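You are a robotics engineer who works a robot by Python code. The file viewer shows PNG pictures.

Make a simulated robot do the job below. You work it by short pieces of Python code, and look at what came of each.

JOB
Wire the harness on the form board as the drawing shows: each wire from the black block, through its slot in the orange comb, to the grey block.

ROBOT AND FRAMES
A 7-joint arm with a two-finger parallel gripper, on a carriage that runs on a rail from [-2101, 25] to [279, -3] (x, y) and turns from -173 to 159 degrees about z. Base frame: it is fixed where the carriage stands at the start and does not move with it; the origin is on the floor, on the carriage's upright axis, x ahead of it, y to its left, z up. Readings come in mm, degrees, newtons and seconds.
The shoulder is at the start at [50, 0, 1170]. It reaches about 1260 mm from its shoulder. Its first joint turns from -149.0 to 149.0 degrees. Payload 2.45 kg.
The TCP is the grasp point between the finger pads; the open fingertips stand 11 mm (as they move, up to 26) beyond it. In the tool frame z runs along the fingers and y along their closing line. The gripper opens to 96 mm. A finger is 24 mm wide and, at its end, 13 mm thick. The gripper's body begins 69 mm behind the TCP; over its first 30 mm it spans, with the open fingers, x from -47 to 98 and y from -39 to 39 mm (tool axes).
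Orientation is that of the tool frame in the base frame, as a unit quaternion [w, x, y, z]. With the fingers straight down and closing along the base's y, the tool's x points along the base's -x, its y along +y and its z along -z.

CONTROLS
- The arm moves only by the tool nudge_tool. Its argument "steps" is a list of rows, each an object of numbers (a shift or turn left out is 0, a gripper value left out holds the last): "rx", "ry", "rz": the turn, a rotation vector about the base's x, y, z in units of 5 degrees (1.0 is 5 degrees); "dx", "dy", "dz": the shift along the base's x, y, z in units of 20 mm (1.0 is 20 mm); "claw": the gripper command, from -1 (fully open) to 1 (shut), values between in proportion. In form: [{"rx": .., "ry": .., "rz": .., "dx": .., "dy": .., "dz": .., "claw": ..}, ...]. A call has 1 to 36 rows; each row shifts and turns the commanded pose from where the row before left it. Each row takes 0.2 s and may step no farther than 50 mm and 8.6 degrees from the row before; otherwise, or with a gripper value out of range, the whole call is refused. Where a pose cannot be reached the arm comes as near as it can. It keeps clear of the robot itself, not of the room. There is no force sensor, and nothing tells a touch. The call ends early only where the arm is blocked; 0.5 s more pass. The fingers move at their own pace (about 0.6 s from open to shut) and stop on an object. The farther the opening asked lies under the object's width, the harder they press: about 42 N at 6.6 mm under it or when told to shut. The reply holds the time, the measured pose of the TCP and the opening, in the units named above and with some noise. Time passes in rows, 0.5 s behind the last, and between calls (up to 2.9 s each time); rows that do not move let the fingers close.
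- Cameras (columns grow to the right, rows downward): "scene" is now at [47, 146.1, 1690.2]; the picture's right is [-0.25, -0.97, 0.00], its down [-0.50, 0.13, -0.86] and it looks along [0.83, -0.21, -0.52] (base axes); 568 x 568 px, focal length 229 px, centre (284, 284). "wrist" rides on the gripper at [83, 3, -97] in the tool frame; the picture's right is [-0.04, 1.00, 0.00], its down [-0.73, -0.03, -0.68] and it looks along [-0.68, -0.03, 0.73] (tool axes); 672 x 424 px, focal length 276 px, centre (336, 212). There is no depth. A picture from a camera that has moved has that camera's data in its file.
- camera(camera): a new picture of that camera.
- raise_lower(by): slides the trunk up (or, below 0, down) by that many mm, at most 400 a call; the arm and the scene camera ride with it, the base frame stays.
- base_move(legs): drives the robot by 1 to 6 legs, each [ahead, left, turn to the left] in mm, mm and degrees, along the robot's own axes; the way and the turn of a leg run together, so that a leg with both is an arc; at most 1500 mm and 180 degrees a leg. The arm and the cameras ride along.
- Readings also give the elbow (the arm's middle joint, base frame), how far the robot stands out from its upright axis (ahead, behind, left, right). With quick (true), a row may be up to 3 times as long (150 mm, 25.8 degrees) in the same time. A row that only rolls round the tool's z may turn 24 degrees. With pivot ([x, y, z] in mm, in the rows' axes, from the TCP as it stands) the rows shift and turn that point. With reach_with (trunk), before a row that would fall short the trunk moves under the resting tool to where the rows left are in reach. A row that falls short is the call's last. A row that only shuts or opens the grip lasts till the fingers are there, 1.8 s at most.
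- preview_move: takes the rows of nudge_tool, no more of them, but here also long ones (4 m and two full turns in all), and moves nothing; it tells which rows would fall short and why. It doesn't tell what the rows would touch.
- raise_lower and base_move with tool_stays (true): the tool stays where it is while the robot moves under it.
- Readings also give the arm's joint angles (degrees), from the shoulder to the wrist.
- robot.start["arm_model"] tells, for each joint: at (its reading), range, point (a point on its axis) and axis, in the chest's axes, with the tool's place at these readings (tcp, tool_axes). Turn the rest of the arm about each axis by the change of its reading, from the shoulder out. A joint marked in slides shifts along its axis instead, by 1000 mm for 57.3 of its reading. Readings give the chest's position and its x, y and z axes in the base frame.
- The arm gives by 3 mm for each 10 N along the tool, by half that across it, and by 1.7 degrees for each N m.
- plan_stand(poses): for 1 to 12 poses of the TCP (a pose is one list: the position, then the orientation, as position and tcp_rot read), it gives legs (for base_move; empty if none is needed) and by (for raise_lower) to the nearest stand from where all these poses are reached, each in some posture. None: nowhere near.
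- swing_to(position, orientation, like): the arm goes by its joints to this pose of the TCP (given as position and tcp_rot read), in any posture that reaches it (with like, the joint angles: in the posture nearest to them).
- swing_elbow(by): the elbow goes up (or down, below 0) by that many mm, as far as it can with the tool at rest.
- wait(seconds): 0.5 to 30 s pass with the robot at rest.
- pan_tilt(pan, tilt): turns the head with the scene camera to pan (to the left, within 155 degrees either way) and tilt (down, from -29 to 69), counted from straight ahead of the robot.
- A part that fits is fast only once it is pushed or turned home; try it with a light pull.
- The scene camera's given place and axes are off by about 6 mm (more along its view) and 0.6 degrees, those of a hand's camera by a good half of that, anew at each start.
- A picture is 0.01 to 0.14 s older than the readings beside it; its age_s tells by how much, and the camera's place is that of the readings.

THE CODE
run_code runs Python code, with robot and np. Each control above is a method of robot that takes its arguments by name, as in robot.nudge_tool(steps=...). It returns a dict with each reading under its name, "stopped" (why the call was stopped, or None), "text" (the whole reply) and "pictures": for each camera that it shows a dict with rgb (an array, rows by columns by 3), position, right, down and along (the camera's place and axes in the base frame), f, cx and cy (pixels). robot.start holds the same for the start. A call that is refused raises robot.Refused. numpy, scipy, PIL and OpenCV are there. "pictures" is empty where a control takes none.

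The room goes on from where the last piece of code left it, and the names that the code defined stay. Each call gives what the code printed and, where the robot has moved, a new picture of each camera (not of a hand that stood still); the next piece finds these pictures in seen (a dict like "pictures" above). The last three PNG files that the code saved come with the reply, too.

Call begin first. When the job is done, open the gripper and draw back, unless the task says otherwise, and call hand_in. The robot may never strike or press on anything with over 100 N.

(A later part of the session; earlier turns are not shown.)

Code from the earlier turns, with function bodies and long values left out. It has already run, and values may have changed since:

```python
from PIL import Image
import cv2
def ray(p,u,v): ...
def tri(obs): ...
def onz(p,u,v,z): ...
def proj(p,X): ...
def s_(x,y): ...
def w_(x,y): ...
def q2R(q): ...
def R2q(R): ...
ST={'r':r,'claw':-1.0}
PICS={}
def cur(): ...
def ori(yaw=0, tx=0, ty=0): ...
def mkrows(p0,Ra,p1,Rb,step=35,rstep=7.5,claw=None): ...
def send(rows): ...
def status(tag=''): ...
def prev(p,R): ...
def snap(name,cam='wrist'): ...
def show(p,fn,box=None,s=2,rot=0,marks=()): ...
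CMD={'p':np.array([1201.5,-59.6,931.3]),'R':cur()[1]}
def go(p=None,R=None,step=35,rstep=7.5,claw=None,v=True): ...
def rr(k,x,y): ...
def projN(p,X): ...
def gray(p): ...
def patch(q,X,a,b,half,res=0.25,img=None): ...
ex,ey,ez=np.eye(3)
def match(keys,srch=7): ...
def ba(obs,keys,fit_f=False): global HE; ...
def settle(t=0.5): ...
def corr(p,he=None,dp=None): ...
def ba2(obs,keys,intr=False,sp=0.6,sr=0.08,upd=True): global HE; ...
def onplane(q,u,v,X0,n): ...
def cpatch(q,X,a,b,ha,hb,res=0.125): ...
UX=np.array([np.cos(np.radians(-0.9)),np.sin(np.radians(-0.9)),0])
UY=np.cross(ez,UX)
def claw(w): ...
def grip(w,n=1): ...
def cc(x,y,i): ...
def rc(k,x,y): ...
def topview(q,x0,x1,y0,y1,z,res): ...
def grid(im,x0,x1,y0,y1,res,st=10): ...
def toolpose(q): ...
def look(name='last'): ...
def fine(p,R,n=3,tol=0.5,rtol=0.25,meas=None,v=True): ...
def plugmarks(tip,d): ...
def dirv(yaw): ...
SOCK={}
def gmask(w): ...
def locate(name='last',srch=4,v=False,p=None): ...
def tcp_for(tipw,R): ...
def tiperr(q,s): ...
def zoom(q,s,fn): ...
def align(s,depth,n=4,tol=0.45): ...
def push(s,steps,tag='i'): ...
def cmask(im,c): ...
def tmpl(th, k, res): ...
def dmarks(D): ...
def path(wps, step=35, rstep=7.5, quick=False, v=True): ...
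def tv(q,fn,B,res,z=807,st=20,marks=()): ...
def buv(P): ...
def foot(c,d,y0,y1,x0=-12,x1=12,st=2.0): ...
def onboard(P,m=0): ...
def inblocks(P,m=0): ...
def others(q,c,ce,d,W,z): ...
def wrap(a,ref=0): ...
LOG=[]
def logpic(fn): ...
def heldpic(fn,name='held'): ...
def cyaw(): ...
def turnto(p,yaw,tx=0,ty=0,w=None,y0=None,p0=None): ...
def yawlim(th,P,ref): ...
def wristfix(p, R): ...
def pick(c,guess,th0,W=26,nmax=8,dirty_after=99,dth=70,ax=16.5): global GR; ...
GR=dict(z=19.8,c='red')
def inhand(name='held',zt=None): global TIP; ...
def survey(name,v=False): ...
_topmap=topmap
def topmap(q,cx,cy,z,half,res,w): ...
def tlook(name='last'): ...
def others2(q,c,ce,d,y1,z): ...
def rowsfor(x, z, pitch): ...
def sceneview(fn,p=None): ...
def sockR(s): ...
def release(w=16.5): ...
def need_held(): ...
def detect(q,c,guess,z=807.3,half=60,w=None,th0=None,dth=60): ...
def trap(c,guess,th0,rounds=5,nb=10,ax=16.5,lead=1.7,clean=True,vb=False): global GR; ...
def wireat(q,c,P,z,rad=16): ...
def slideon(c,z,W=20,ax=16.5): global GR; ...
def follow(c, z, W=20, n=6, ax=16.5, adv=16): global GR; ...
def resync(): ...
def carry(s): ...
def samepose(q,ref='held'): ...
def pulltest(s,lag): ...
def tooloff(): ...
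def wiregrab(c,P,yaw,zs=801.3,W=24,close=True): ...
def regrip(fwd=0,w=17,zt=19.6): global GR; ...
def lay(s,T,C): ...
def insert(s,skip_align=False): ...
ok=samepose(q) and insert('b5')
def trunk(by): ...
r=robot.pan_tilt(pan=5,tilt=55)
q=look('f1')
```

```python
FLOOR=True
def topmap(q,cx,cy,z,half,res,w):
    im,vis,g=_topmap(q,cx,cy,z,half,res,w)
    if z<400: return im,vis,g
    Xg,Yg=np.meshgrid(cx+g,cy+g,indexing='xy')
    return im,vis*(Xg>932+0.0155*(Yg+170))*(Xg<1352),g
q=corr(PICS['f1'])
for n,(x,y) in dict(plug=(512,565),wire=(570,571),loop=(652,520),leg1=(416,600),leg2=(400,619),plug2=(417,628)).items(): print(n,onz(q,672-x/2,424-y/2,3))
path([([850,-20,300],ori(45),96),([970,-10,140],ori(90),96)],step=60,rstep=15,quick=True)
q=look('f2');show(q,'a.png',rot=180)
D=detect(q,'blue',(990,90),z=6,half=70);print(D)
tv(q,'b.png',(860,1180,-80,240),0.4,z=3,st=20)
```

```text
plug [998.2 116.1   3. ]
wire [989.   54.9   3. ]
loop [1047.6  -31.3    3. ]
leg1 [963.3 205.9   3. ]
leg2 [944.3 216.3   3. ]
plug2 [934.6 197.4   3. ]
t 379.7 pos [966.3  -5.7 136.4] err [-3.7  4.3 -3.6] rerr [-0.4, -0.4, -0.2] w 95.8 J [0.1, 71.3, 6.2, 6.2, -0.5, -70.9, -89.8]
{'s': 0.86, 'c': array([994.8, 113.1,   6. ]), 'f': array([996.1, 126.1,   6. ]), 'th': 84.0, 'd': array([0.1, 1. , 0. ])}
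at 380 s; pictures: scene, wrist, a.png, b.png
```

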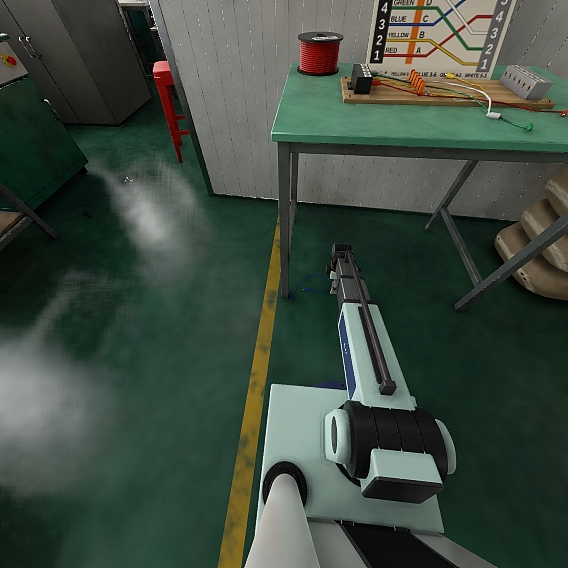

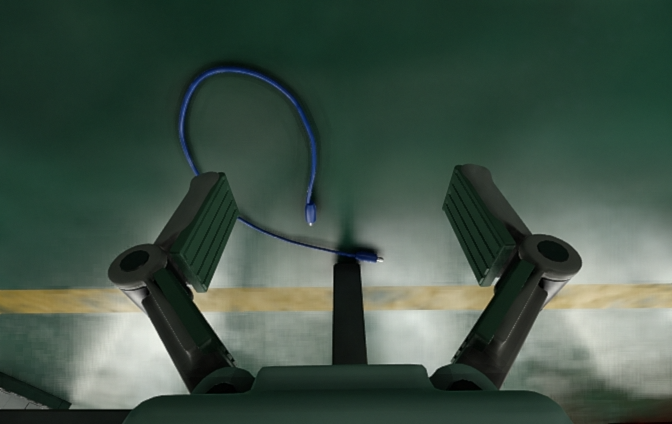

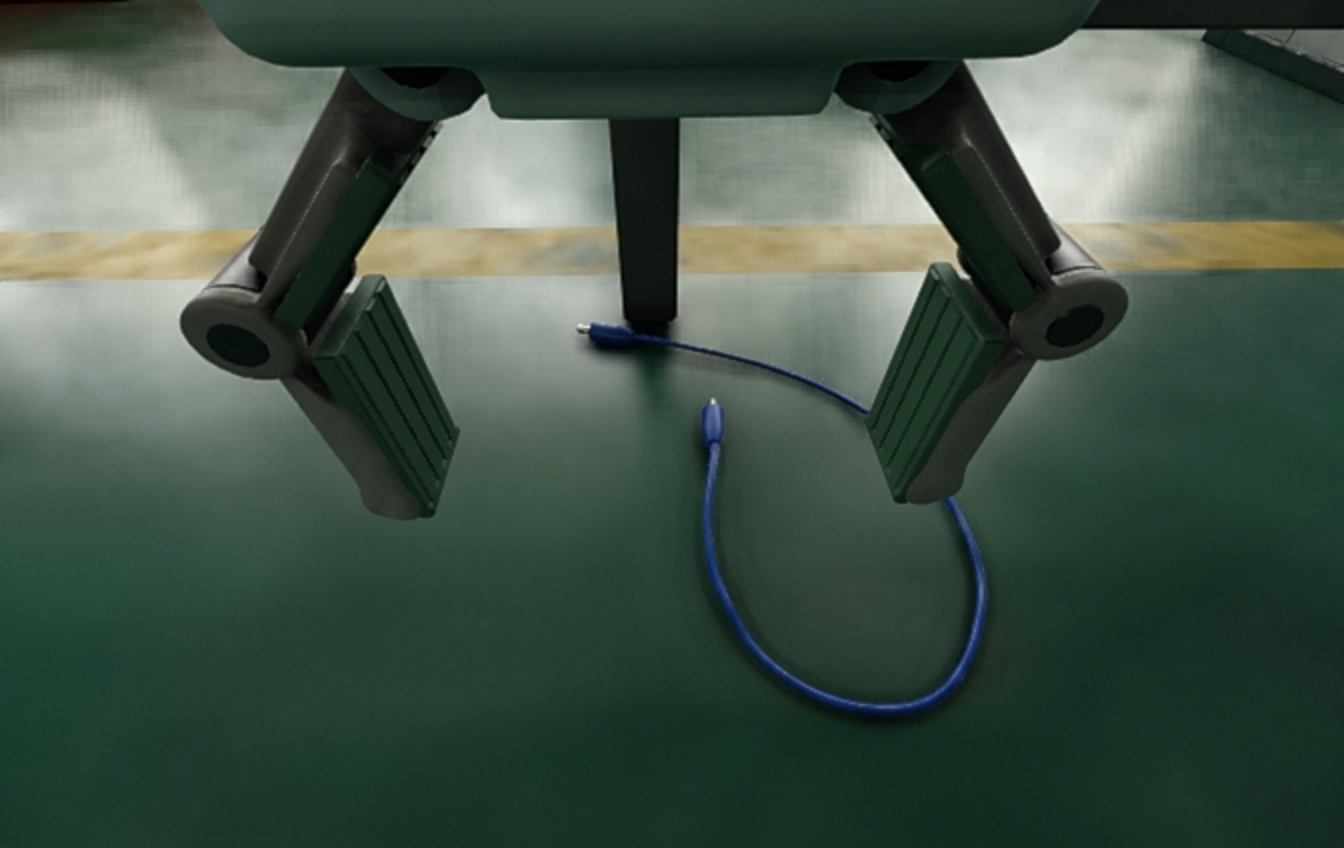

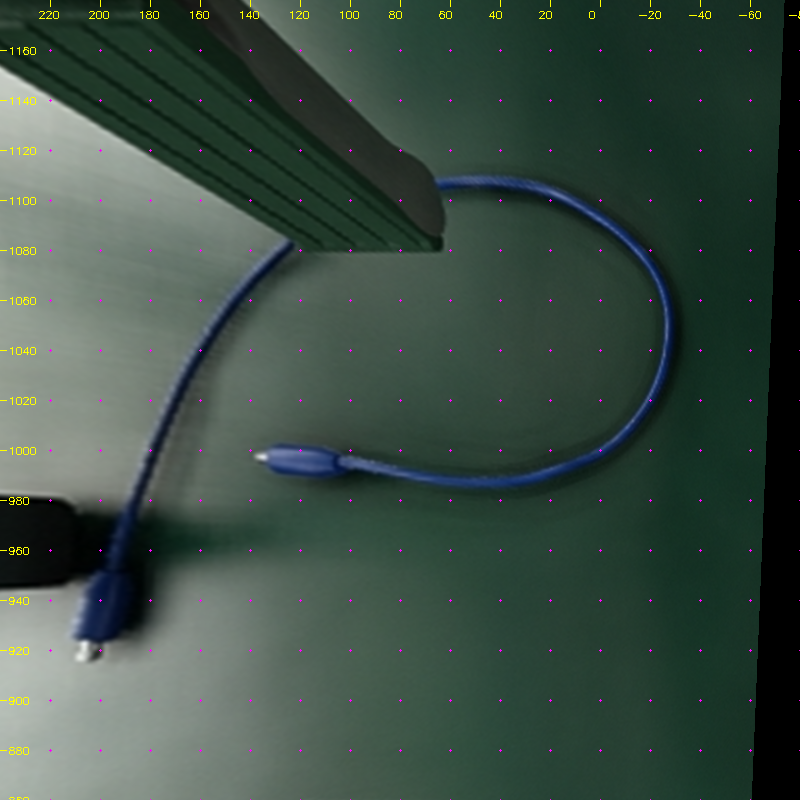

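```python
def pick2(c,guess,th0,z,W=26,nmax=6,ax=16.0,zt=19.8,dth=50,tolp=9):
    global GR
    ce=np.array([guess[0],guess[1],z]);th=th0;LOG.clear()
    for it in range(nmax):
        q,t,off=tooloff();Rm=toolpose(q)[1]
        D=detect(q,c,ce,z=z,half=45,th0=th,dth=dth);LOG.append((q,D,0))
        if D['s']<0.5: print(it,'not seen',D['s']);return False
        ce=D['c'];th=D['th'];G=D['f']-ax*D['d'];y0=cyaw();yaw=yawlim(th,G,y0);R=ori(yaw);e=G-t
        ang=np.linalg.norm((R*Rm.inv()).as_rotvec(degrees=True));low=t[2]<z+52 and abs(ST['r']['grip_width']-W)<4
        ok=low and np.hypot(e[0],e[1])<tolp and ang<16
        print(it,'s',D['s'],'c',ce[:2],'th',round(th),'e',e[:2],'off',off,'GO' if ok else '')
        if ok:
            T=np.array([G[0]+off[0]*.8,G[1]+off[1]*.8,z+zt+off[2]*.85]);M=T+[0,0,11]
            path([(M,R,W),(T,R,W),(T,R,W),(T,R,W),(T,R,0)],step=50,rstep=25,quick=True,v=False)
            q=look('held');t,Rm=toolpose(q);GR=dict(z=(2*t[2]+cur()[0][2])/3-z,c=c,zp=z)
            print('gripped w',ST['r']['grip_width'],'z',round(GR['z'],2));return 10<ST['r']['grip_width']<13.5
        H=np.array([G[0]+off[0]*.8,G[1]+off[1]*.8,z+40+off[2]*.8])
        if CMD['p'][2]>H[2]+25: path(turnto(H+[0,0,25],yaw,w=W)+[(H,R,W)],step=50,rstep=22,quick=True,v=False)
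        else: path(turnto(H,yaw,w=W),step=40,rstep=22,quick=True,v=False)
    return False
ok=pick2('blue',(995,113),84,6.0,W=28)
logpic('a.png')
if ok:
    go(CMD['p']+[0,0,12],step=6);look('held');inhand();heldpic('b.png')
```

```text
0 s 0.78 c [1017.9  115.1] th 72 e [ 52.2 121.1] off [ 4.7 -2.2  3. ] 
1 s 0.92 c [1021.2  117.7] th 76 e [2.3 2.6] off [ 2.7 -2.2  3. ] GO
gripped w 0.0 z 20.45
at 386 s; pictures: scene, wrist, a.png
```

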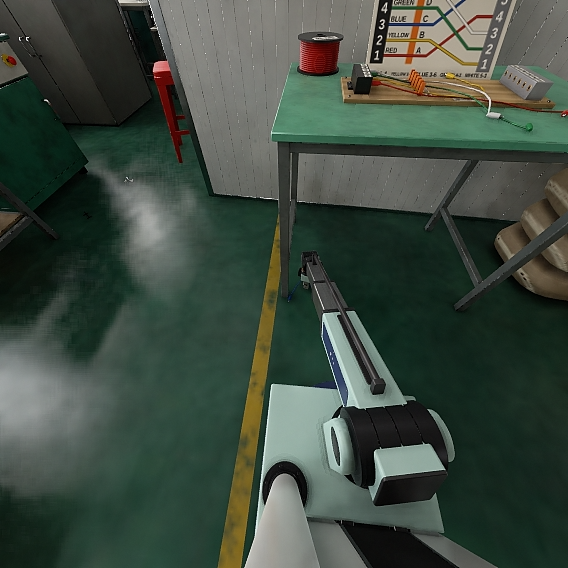

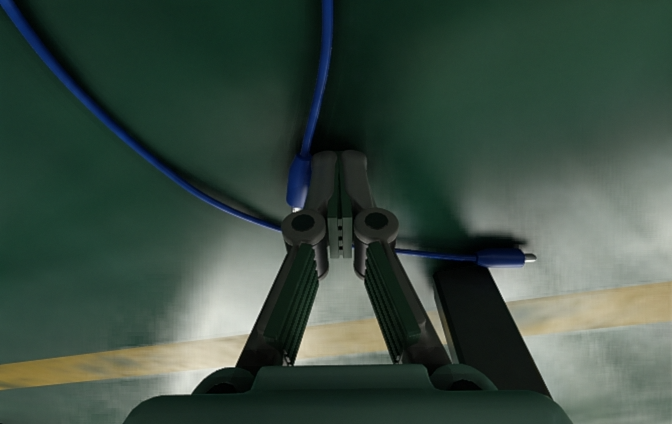

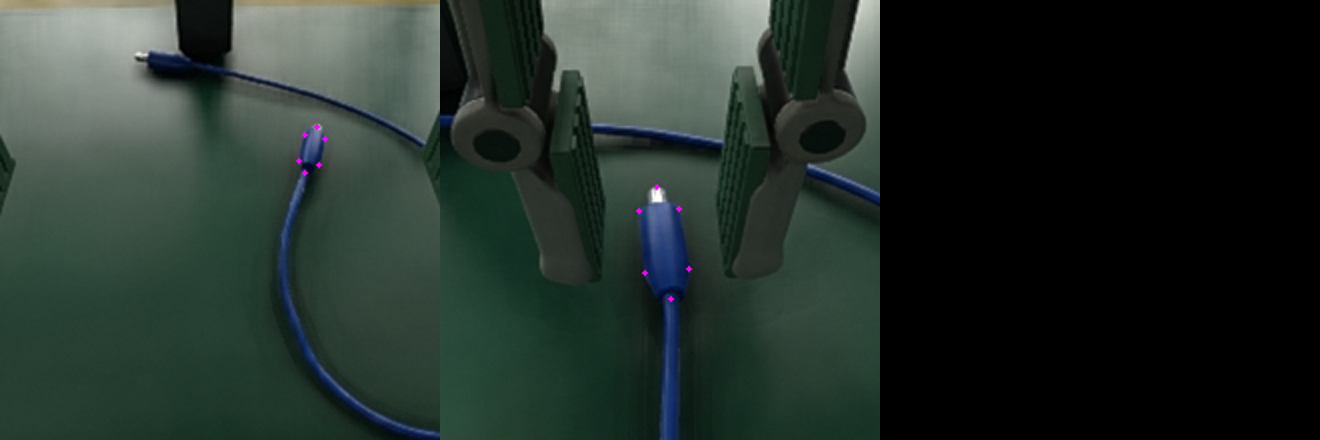

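```python
def wiregrab(c,P,yaw,zs=801.3,W=24,close=0):
    path(turnto([P[0],P[1],zs+48],yaw,w=W),step=70,rstep=22,quick=True,v=False)
    q,t,off=tooloff();r=wireat(q,c,P,zs+2);ST['wq']=q
    if r is None: print('no wire');return False
    P2,d=r;y2=wrap(np.degrees(np.arctan2(d[1],d[0])),yaw)
    if abs(y2-yaw)>90: y2=wrap(y2+180,yaw)
    y2=yawlim(y2,P2,yaw);print('  wire at',P2,'yaw',round(y2),'off',off)
    T=np.array([P2[0]+off[0]*.8,P2[1]+off[1]*.8,zs+25.2+off[2]*.9])
    path([(T+[0,0,12],ori(y2),W),(T,ori(y2),W),(T,ori(y2),W),(T,ori(y2),close)],step=30,rstep=20,quick=True,v=False)
    print('  wire grip',ST['r']['grip_width'],'z',toolpose(look('wg'))[0][2].round(1));return True
path([(CMD['p']+[-6,0,22],None,None)],v=False)
LOG.clear()
ok=wiregrab('blue',np.array([1012,62,2]),70,zs=0,W=44,close=20)
if ok:
    ok=follow('blue',6.0,n=8,adv=20)
    logpic('a.png')
    inhand();heldpic('b.png');print(toolpose(corr(PICS['held']))[0],cur()[0],CMD['p'])
```

```text
wire at [992.1  61.3   2. ] yaw 92 off [ 4.9 -0.1  3.3]
  wire grip 20.6 z 26.2
  follow 0 s 0.66 ax 46.4 lat -7.9 da 0
  follow 1 s 0.71 ax 25.3 lat -6.6 da -10
gripped w 11.2 z 20.26
front row 205 TIP [-23.3  -0.3  20.3]
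[998.5 109.4  26.3] [1000.   110.8   26.5] [1005.5  108.9   28.2]
at 396 s; pictures: scene, wrist, a.png, b.png
```

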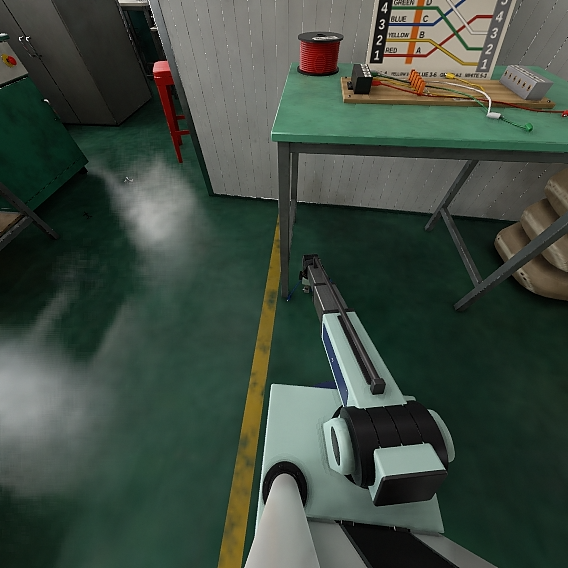

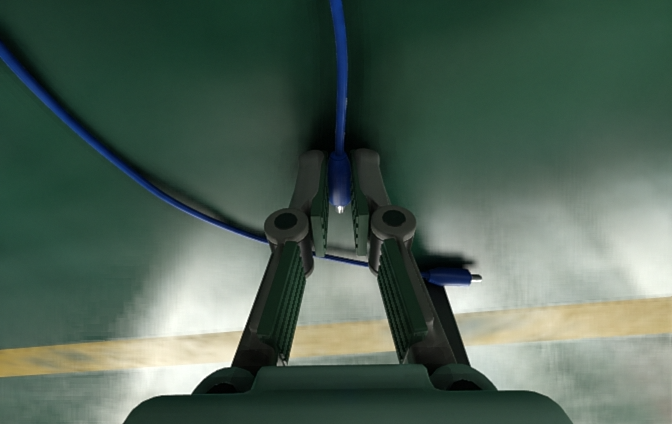

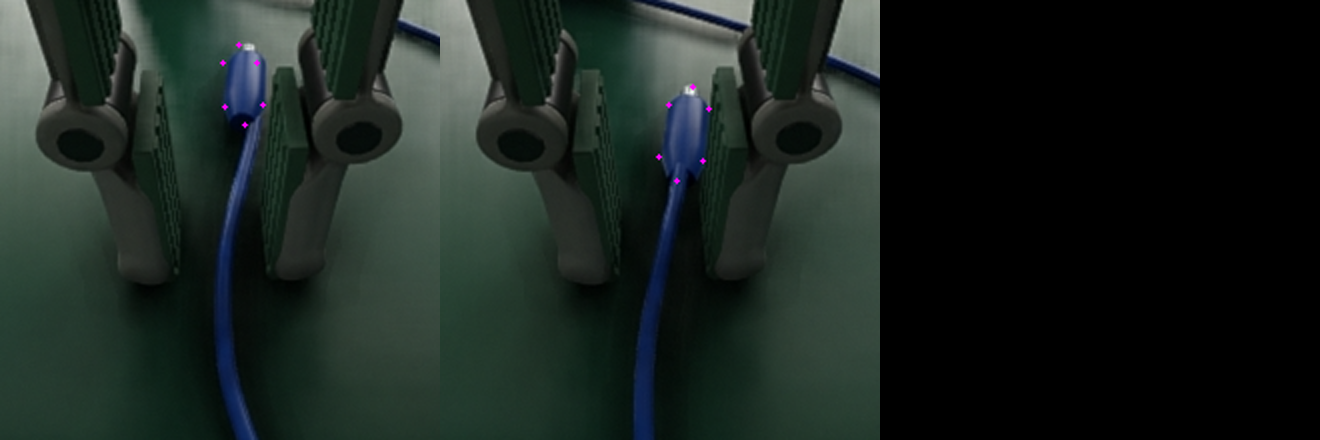

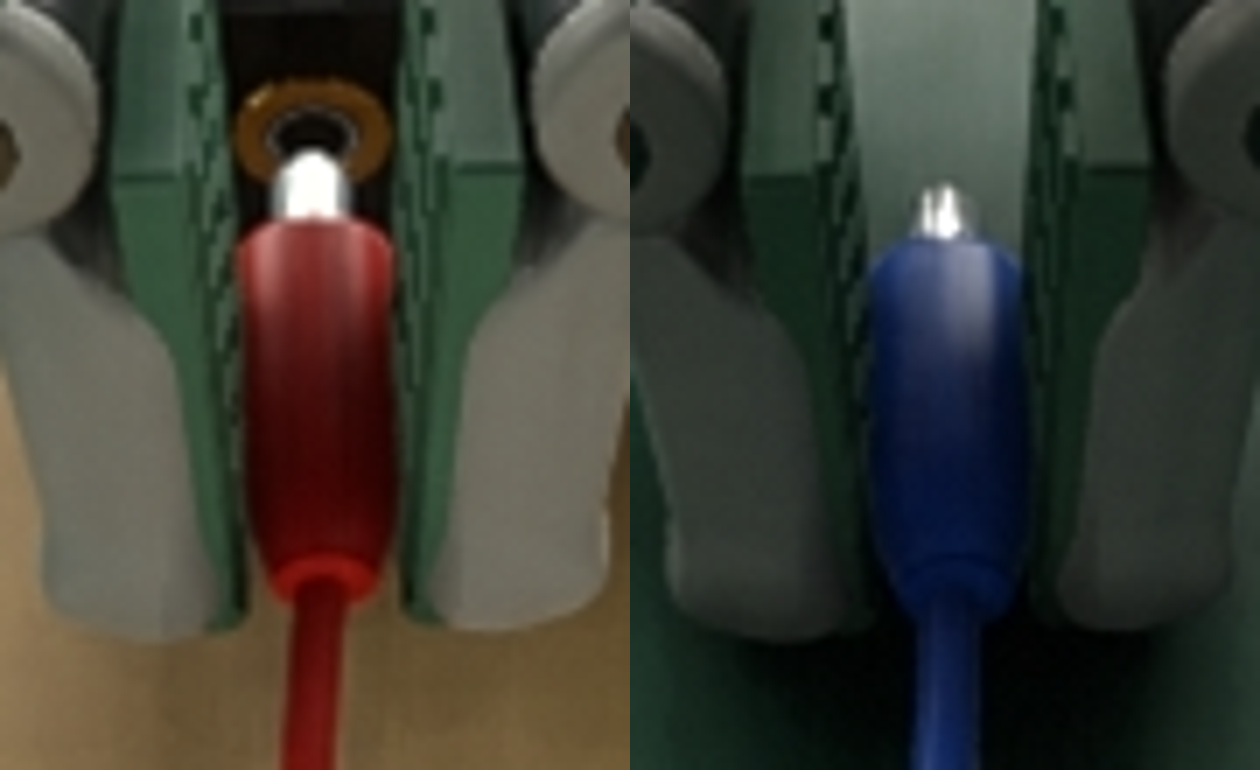

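```python
regrip(fwd=-3,w=16,zt=20)
go(CMD['p']+[0,0,12],step=6);look('held')
inhand();heldpic('a.png')
```

```text
z 26.4 26.6 cmd 27.8 w 11.2
t 402.0 pos [1000.7  108.3   38.1] err [-4.4  2.4 -1.7] rerr [-0.5, -0.13, -0.23] w 11.2 J [-9.6, 65.2, 8.5, 8.5, -0.6, -65.2, -71.8]
front row 207 TIP [-24.9  -0.3  20.5]
at 402 s; pictures: scene, wrist, a.png
```

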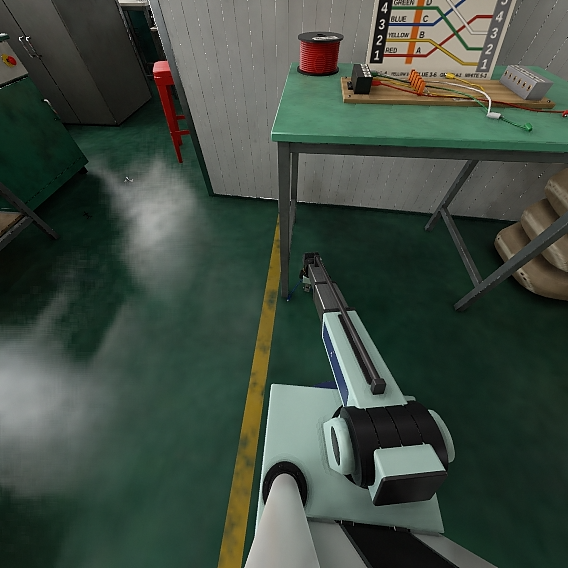

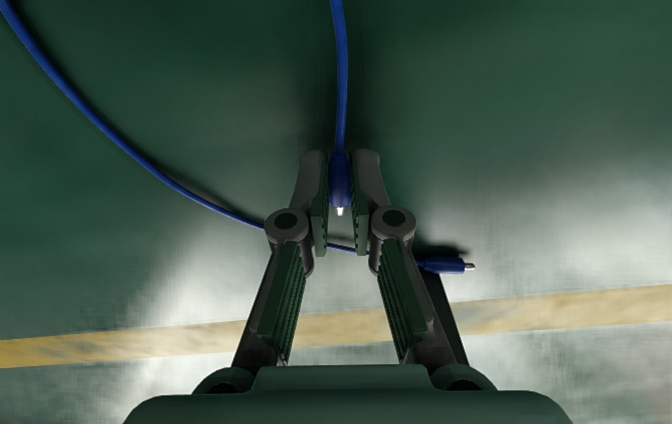

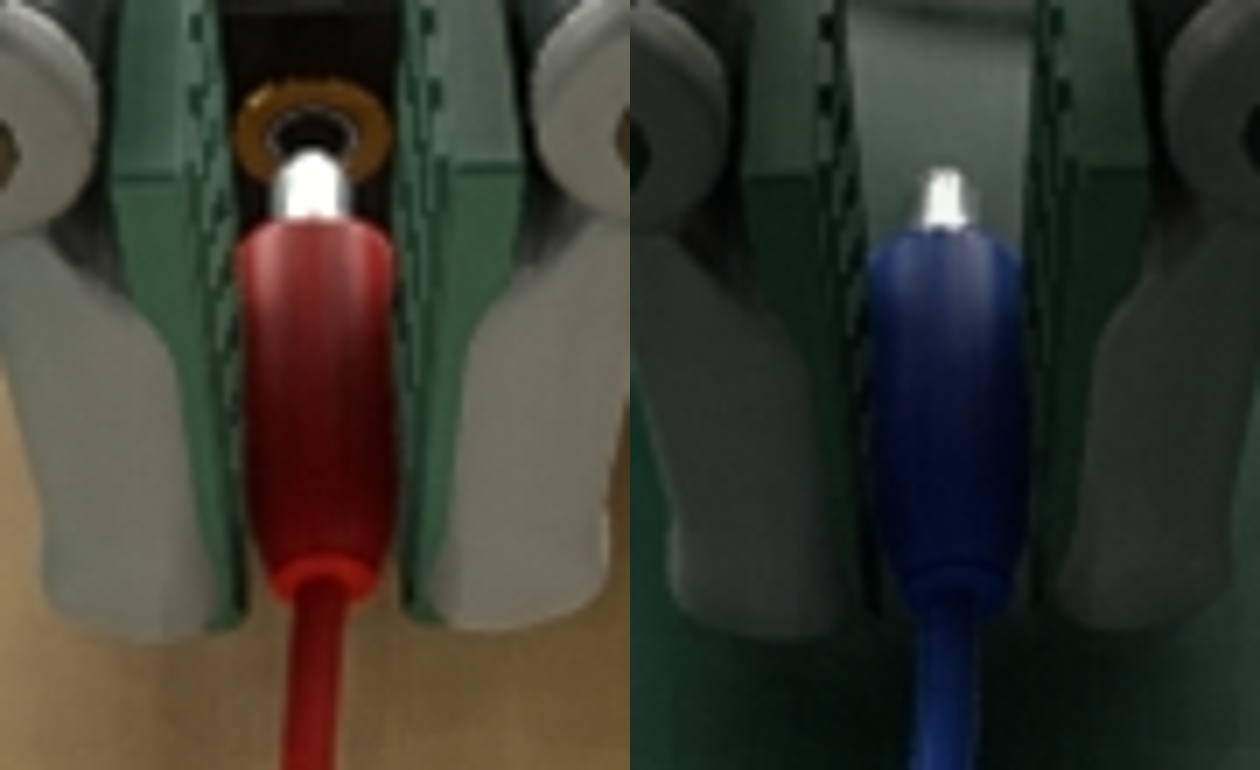

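```python
path([(CMD['p']+[0,-30,50],None,None,17)],v=False);need_held()
path([([900,-60,200],ori(89.1)),([805,-100,440],ori(89.1))],step=35);need_held()
trunk(400);need_held();trunk(1170-ST['r']['chest position'][2]);need_held()
r=robot.pan_tilt(pan=-20,tilt=45);ST['r']=r
path([([830,-110,1200],ori(89.1,0,-10)),([850,-120,1400],ori(89.1,0,-25))],step=35);need_held()
q=look('pre');heldpic('a.png','pre');samepose(q)
show(snap('sc','scene'),'b.png',box=(180,60,420,400),s=3)
```

```text
t 410.0 pos [798.7 -97.9 439.9] err [-6.3  2.1 -0.1] rerr [-0.2, -0.2, -0.2] w 11.2 J [11.2, 99.9, 0.9, 0.9, -0.2, -99.5, -100.0]
trunk None 415.4 [800.4, -99.5, 837.8] [272.6, -3.3, 970.5] cmd [ 805.  -100.   838.6]
trunk None 418.5 [799.4, -97.9, 1036.2] [273.8, -3.5, 1169.4] cmd [ 805.  -100.  1037.5]
t 422.8 pos [ 843.7 -117.5 1401.6] err [-6.3  2.5  1.6] rerr [-0.1, -0.2, -0.5] w 11.2 J [14.8, 134.0, 4.4, 4.5, 6.3, -109.3, -100.0]
  rear edge shift 3 ncc 0.43 0.21
at 423 s; pictures: scene, wrist, a.png, b.png
```

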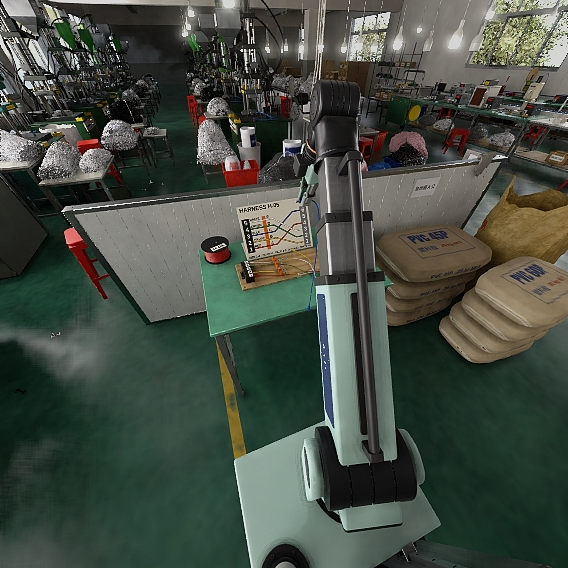

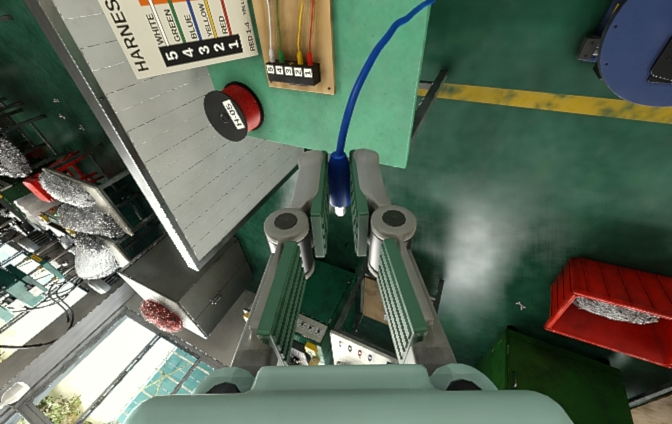

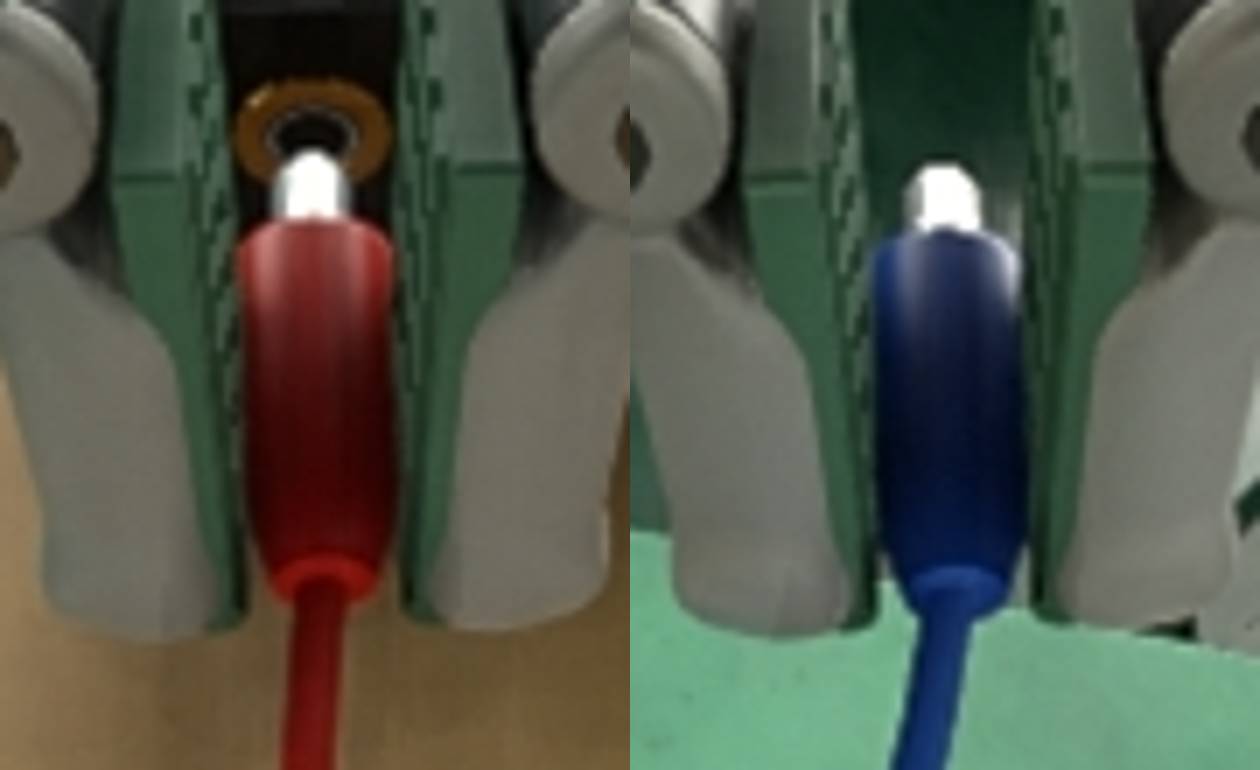

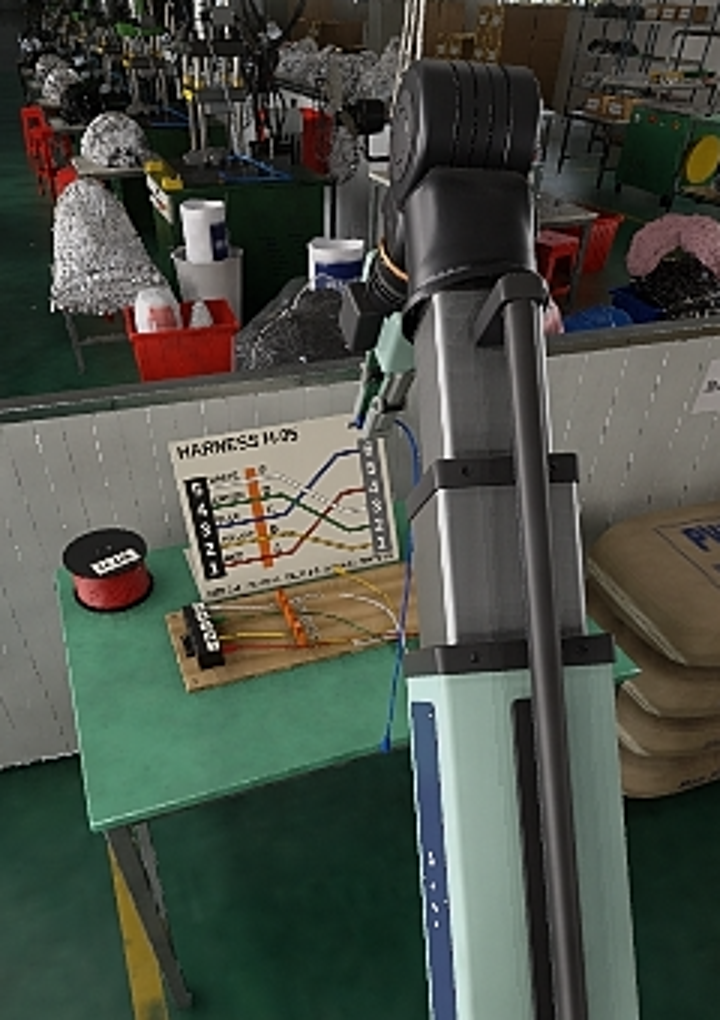

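```python
CMD['p']=CMD['p']+[-4.5,2,1.5]
PICS['held']=PICS['pre'];TIP=np.array([-25.0,-0.4,20.5])
def above(s,h=22,depth=-7,n=3):
    nn=UY if s[0]=='b' else -UY
    for i in range(n+1):
        q=locate();e=tiperr(q,s);print('  above',e.round(2).tolist())
        if i==n or abs(e[0])<0.8: break
        go(CMD['p']+0.85*(-e[0]*UX)+0.85*((depth-e[1])*nn+(h-e[2])*ez),step=8,v=False)
    if abs(e[0])>1.5: raise RuntimeError('not centred')
    go(CMD['p']-e[2]*ez+(depth+1-e[1])*nn,step=8,v=False)
s='b3';R=sockR(s);T=(1040,-180);C=(1190,-310)
w=[([T[0]-40,T[1]+10,1395],ori(89.1,0,-22),None,25),([T[0],T[1],1390],ori(89.1,0,-20),None,10),([T[0],T[1],1330],ori(89.1,0,-20),None,15),([C[0],C[1],1330-np.hypot(T[0]-C[0],T[1]-C[1])],ori(89.1,0,-12),None,35),(tcp_for(SOCK[s]-UY*30,R)+[0,0,45],R,None,40),(tcp_for(SOCK[s]-UY*7,R)+[0,0,22],R,None,20)]
path(w);need_held()
q=look('pre');heldpic('b.png','pre');samepose(q)
above(s)
ok=insert(s)
if ok:
    release(16)
    q=survey('o11');tv(q,'c.png',(920,1400,-700,160),0.62,st=40)
```

```text
t 434.1 pos [1242.4  -43.1  879.8] err [-1.4 -0.4  0.3] rerr [-0.3, -0.5, -0.4] w 11.2 J [2.4, 85.5, 13.2, 13.2, -0.3, -84.9, -91.1]
  rear edge shift 0 ncc 0.44 0.44
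  above [-1.85, -8.6, 22.06]
  above [1.12, -6.99, 21.42]
  above [-0.46, -7.32, 22.43]
  tip [-0.84, -7.39, 0.87]
  tip [1.19, -3.51, -1.42]
  tip [0.09, -2.89, -0.69]
  tip [0.28, -4.42, 0.03]
  first push [0.07, 2.96, -0.72] lag 2.9
  second push [0.16, 9.25, -0.86] lag 5.2
  light pull [0.13, 9.31, -0.86]
grip 15.6
at 447 s; pictures: scene, wrist, b.png, ins.png, c.png
```

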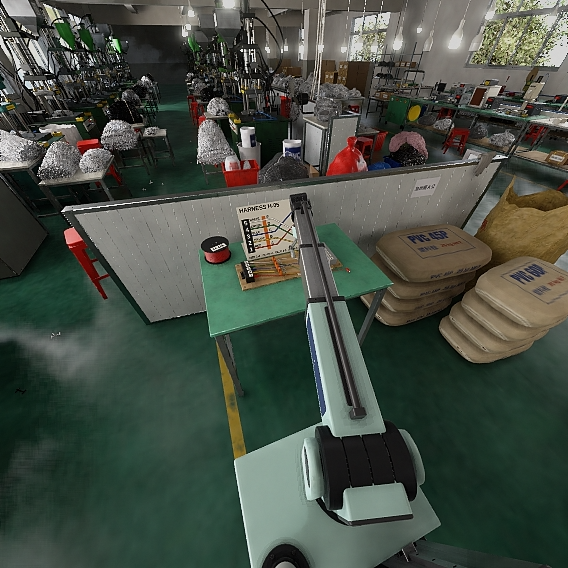

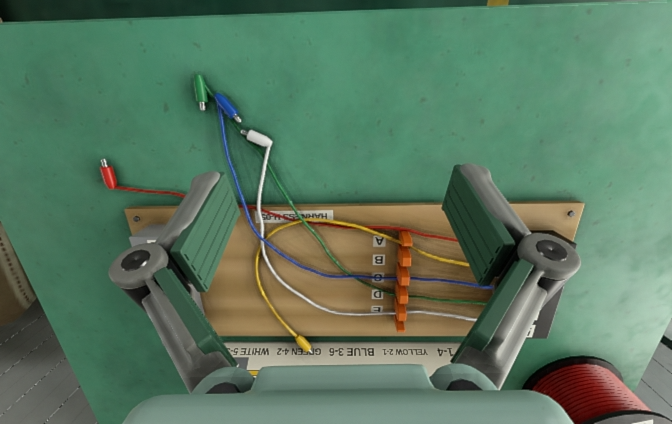

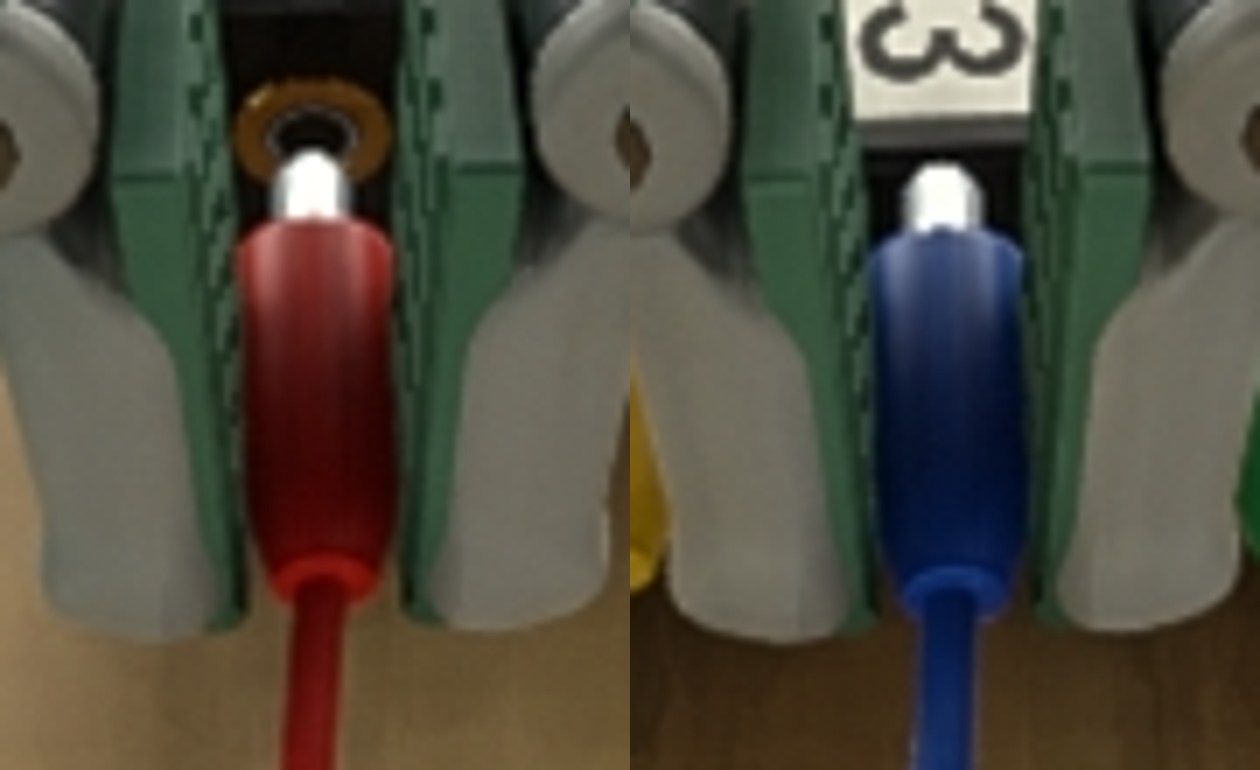

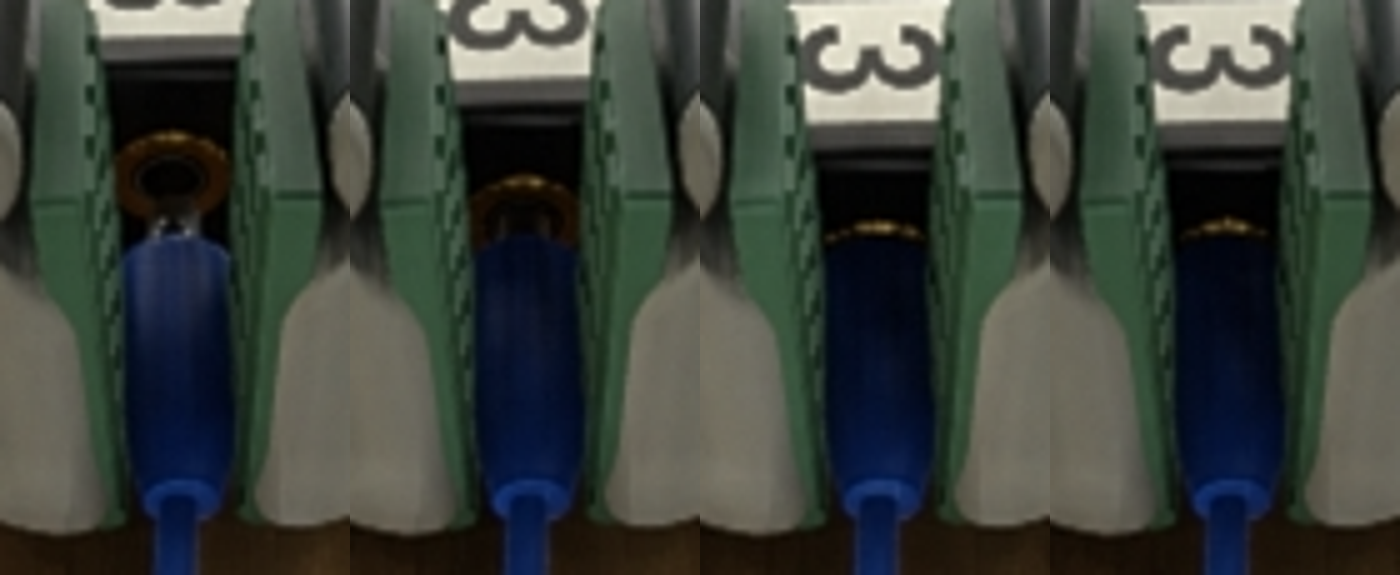

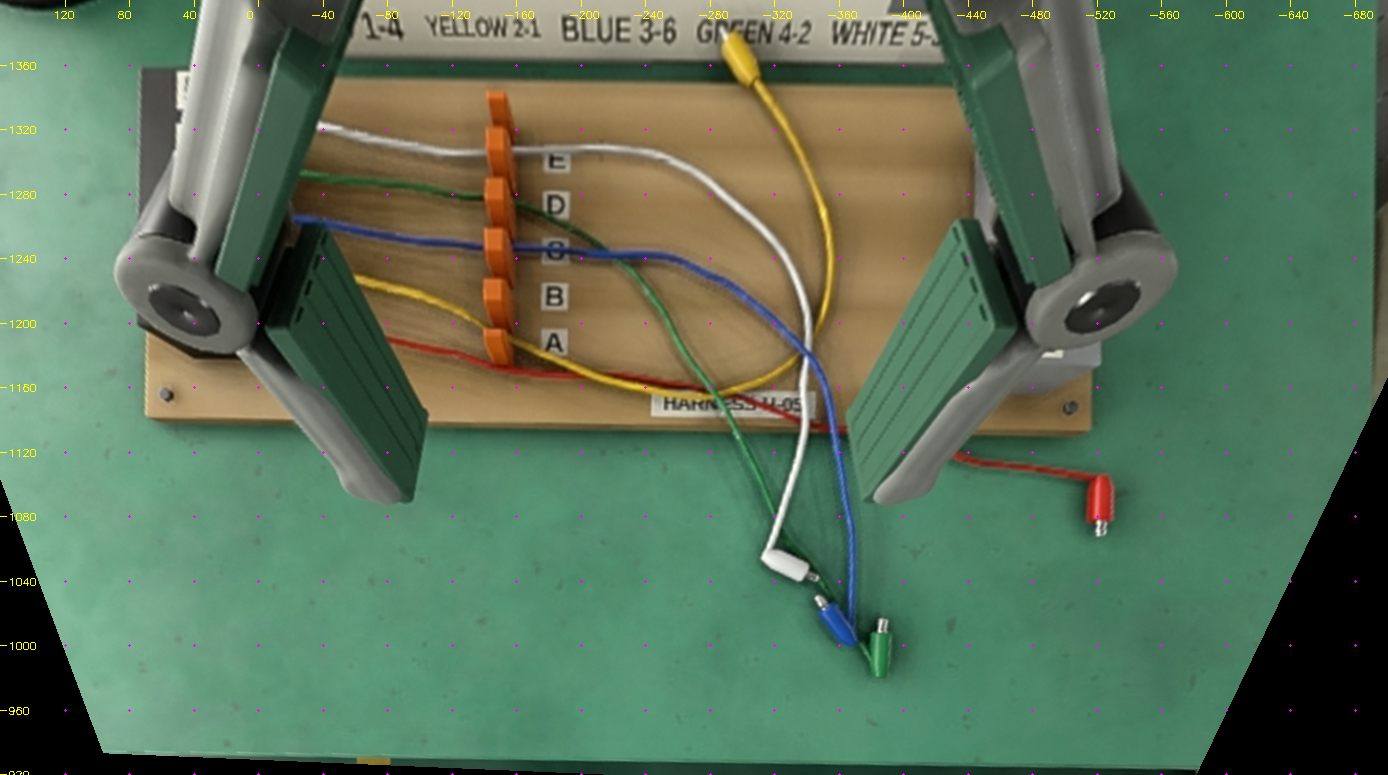

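```python
def unfold(P,yaw,back=35,h=48,zs=801.3):
    d=dirv(yaw);z0=CMD['p'][2];P=np.array([P[0],P[1],z0])
    path([(CMD['p']+[0,0,h],None,None,16)],v=False);ST['u1']=look()
    path(turnto(P+[0,0,h],yaw)+[(None,None,None),(None,None,None)],step=25,v=False);ST['u2']=look()
    path([(P+[0,0,h-22],None,None,11),(P-d*back+[0,0,3],None,None,10),(P-d*back,None,None)],v=False)
    grip(21);ST['u3']=look()
    Image.fromarray(np.hstack([cv2.resize(ST[k]['rgb'][40:330,220:460][::-1,::-1],(440,532),interpolation=cv2.INTER_CUBIC) for k in ('u1','u2','u3')])).save('u.png')
LOG.clear()
ok=wiregrab('blue',np.array([1048,-367,803]),-180,W=24,close=0)
show(PICS['wg'],'a.png',rot=180)
if ok:
    unfold((1043,-412),-130)
    show(ST['u3'],'b.png',rot=180)
```

```text
wire at [1048.1 -369.6  803.3] yaw -179 off [0.4 2.2 0.3]
  wire grip 2.1 z 828.3
grip 21.2
at 461 s; pictures: scene, wrist, a.png, u.png, b.png
```

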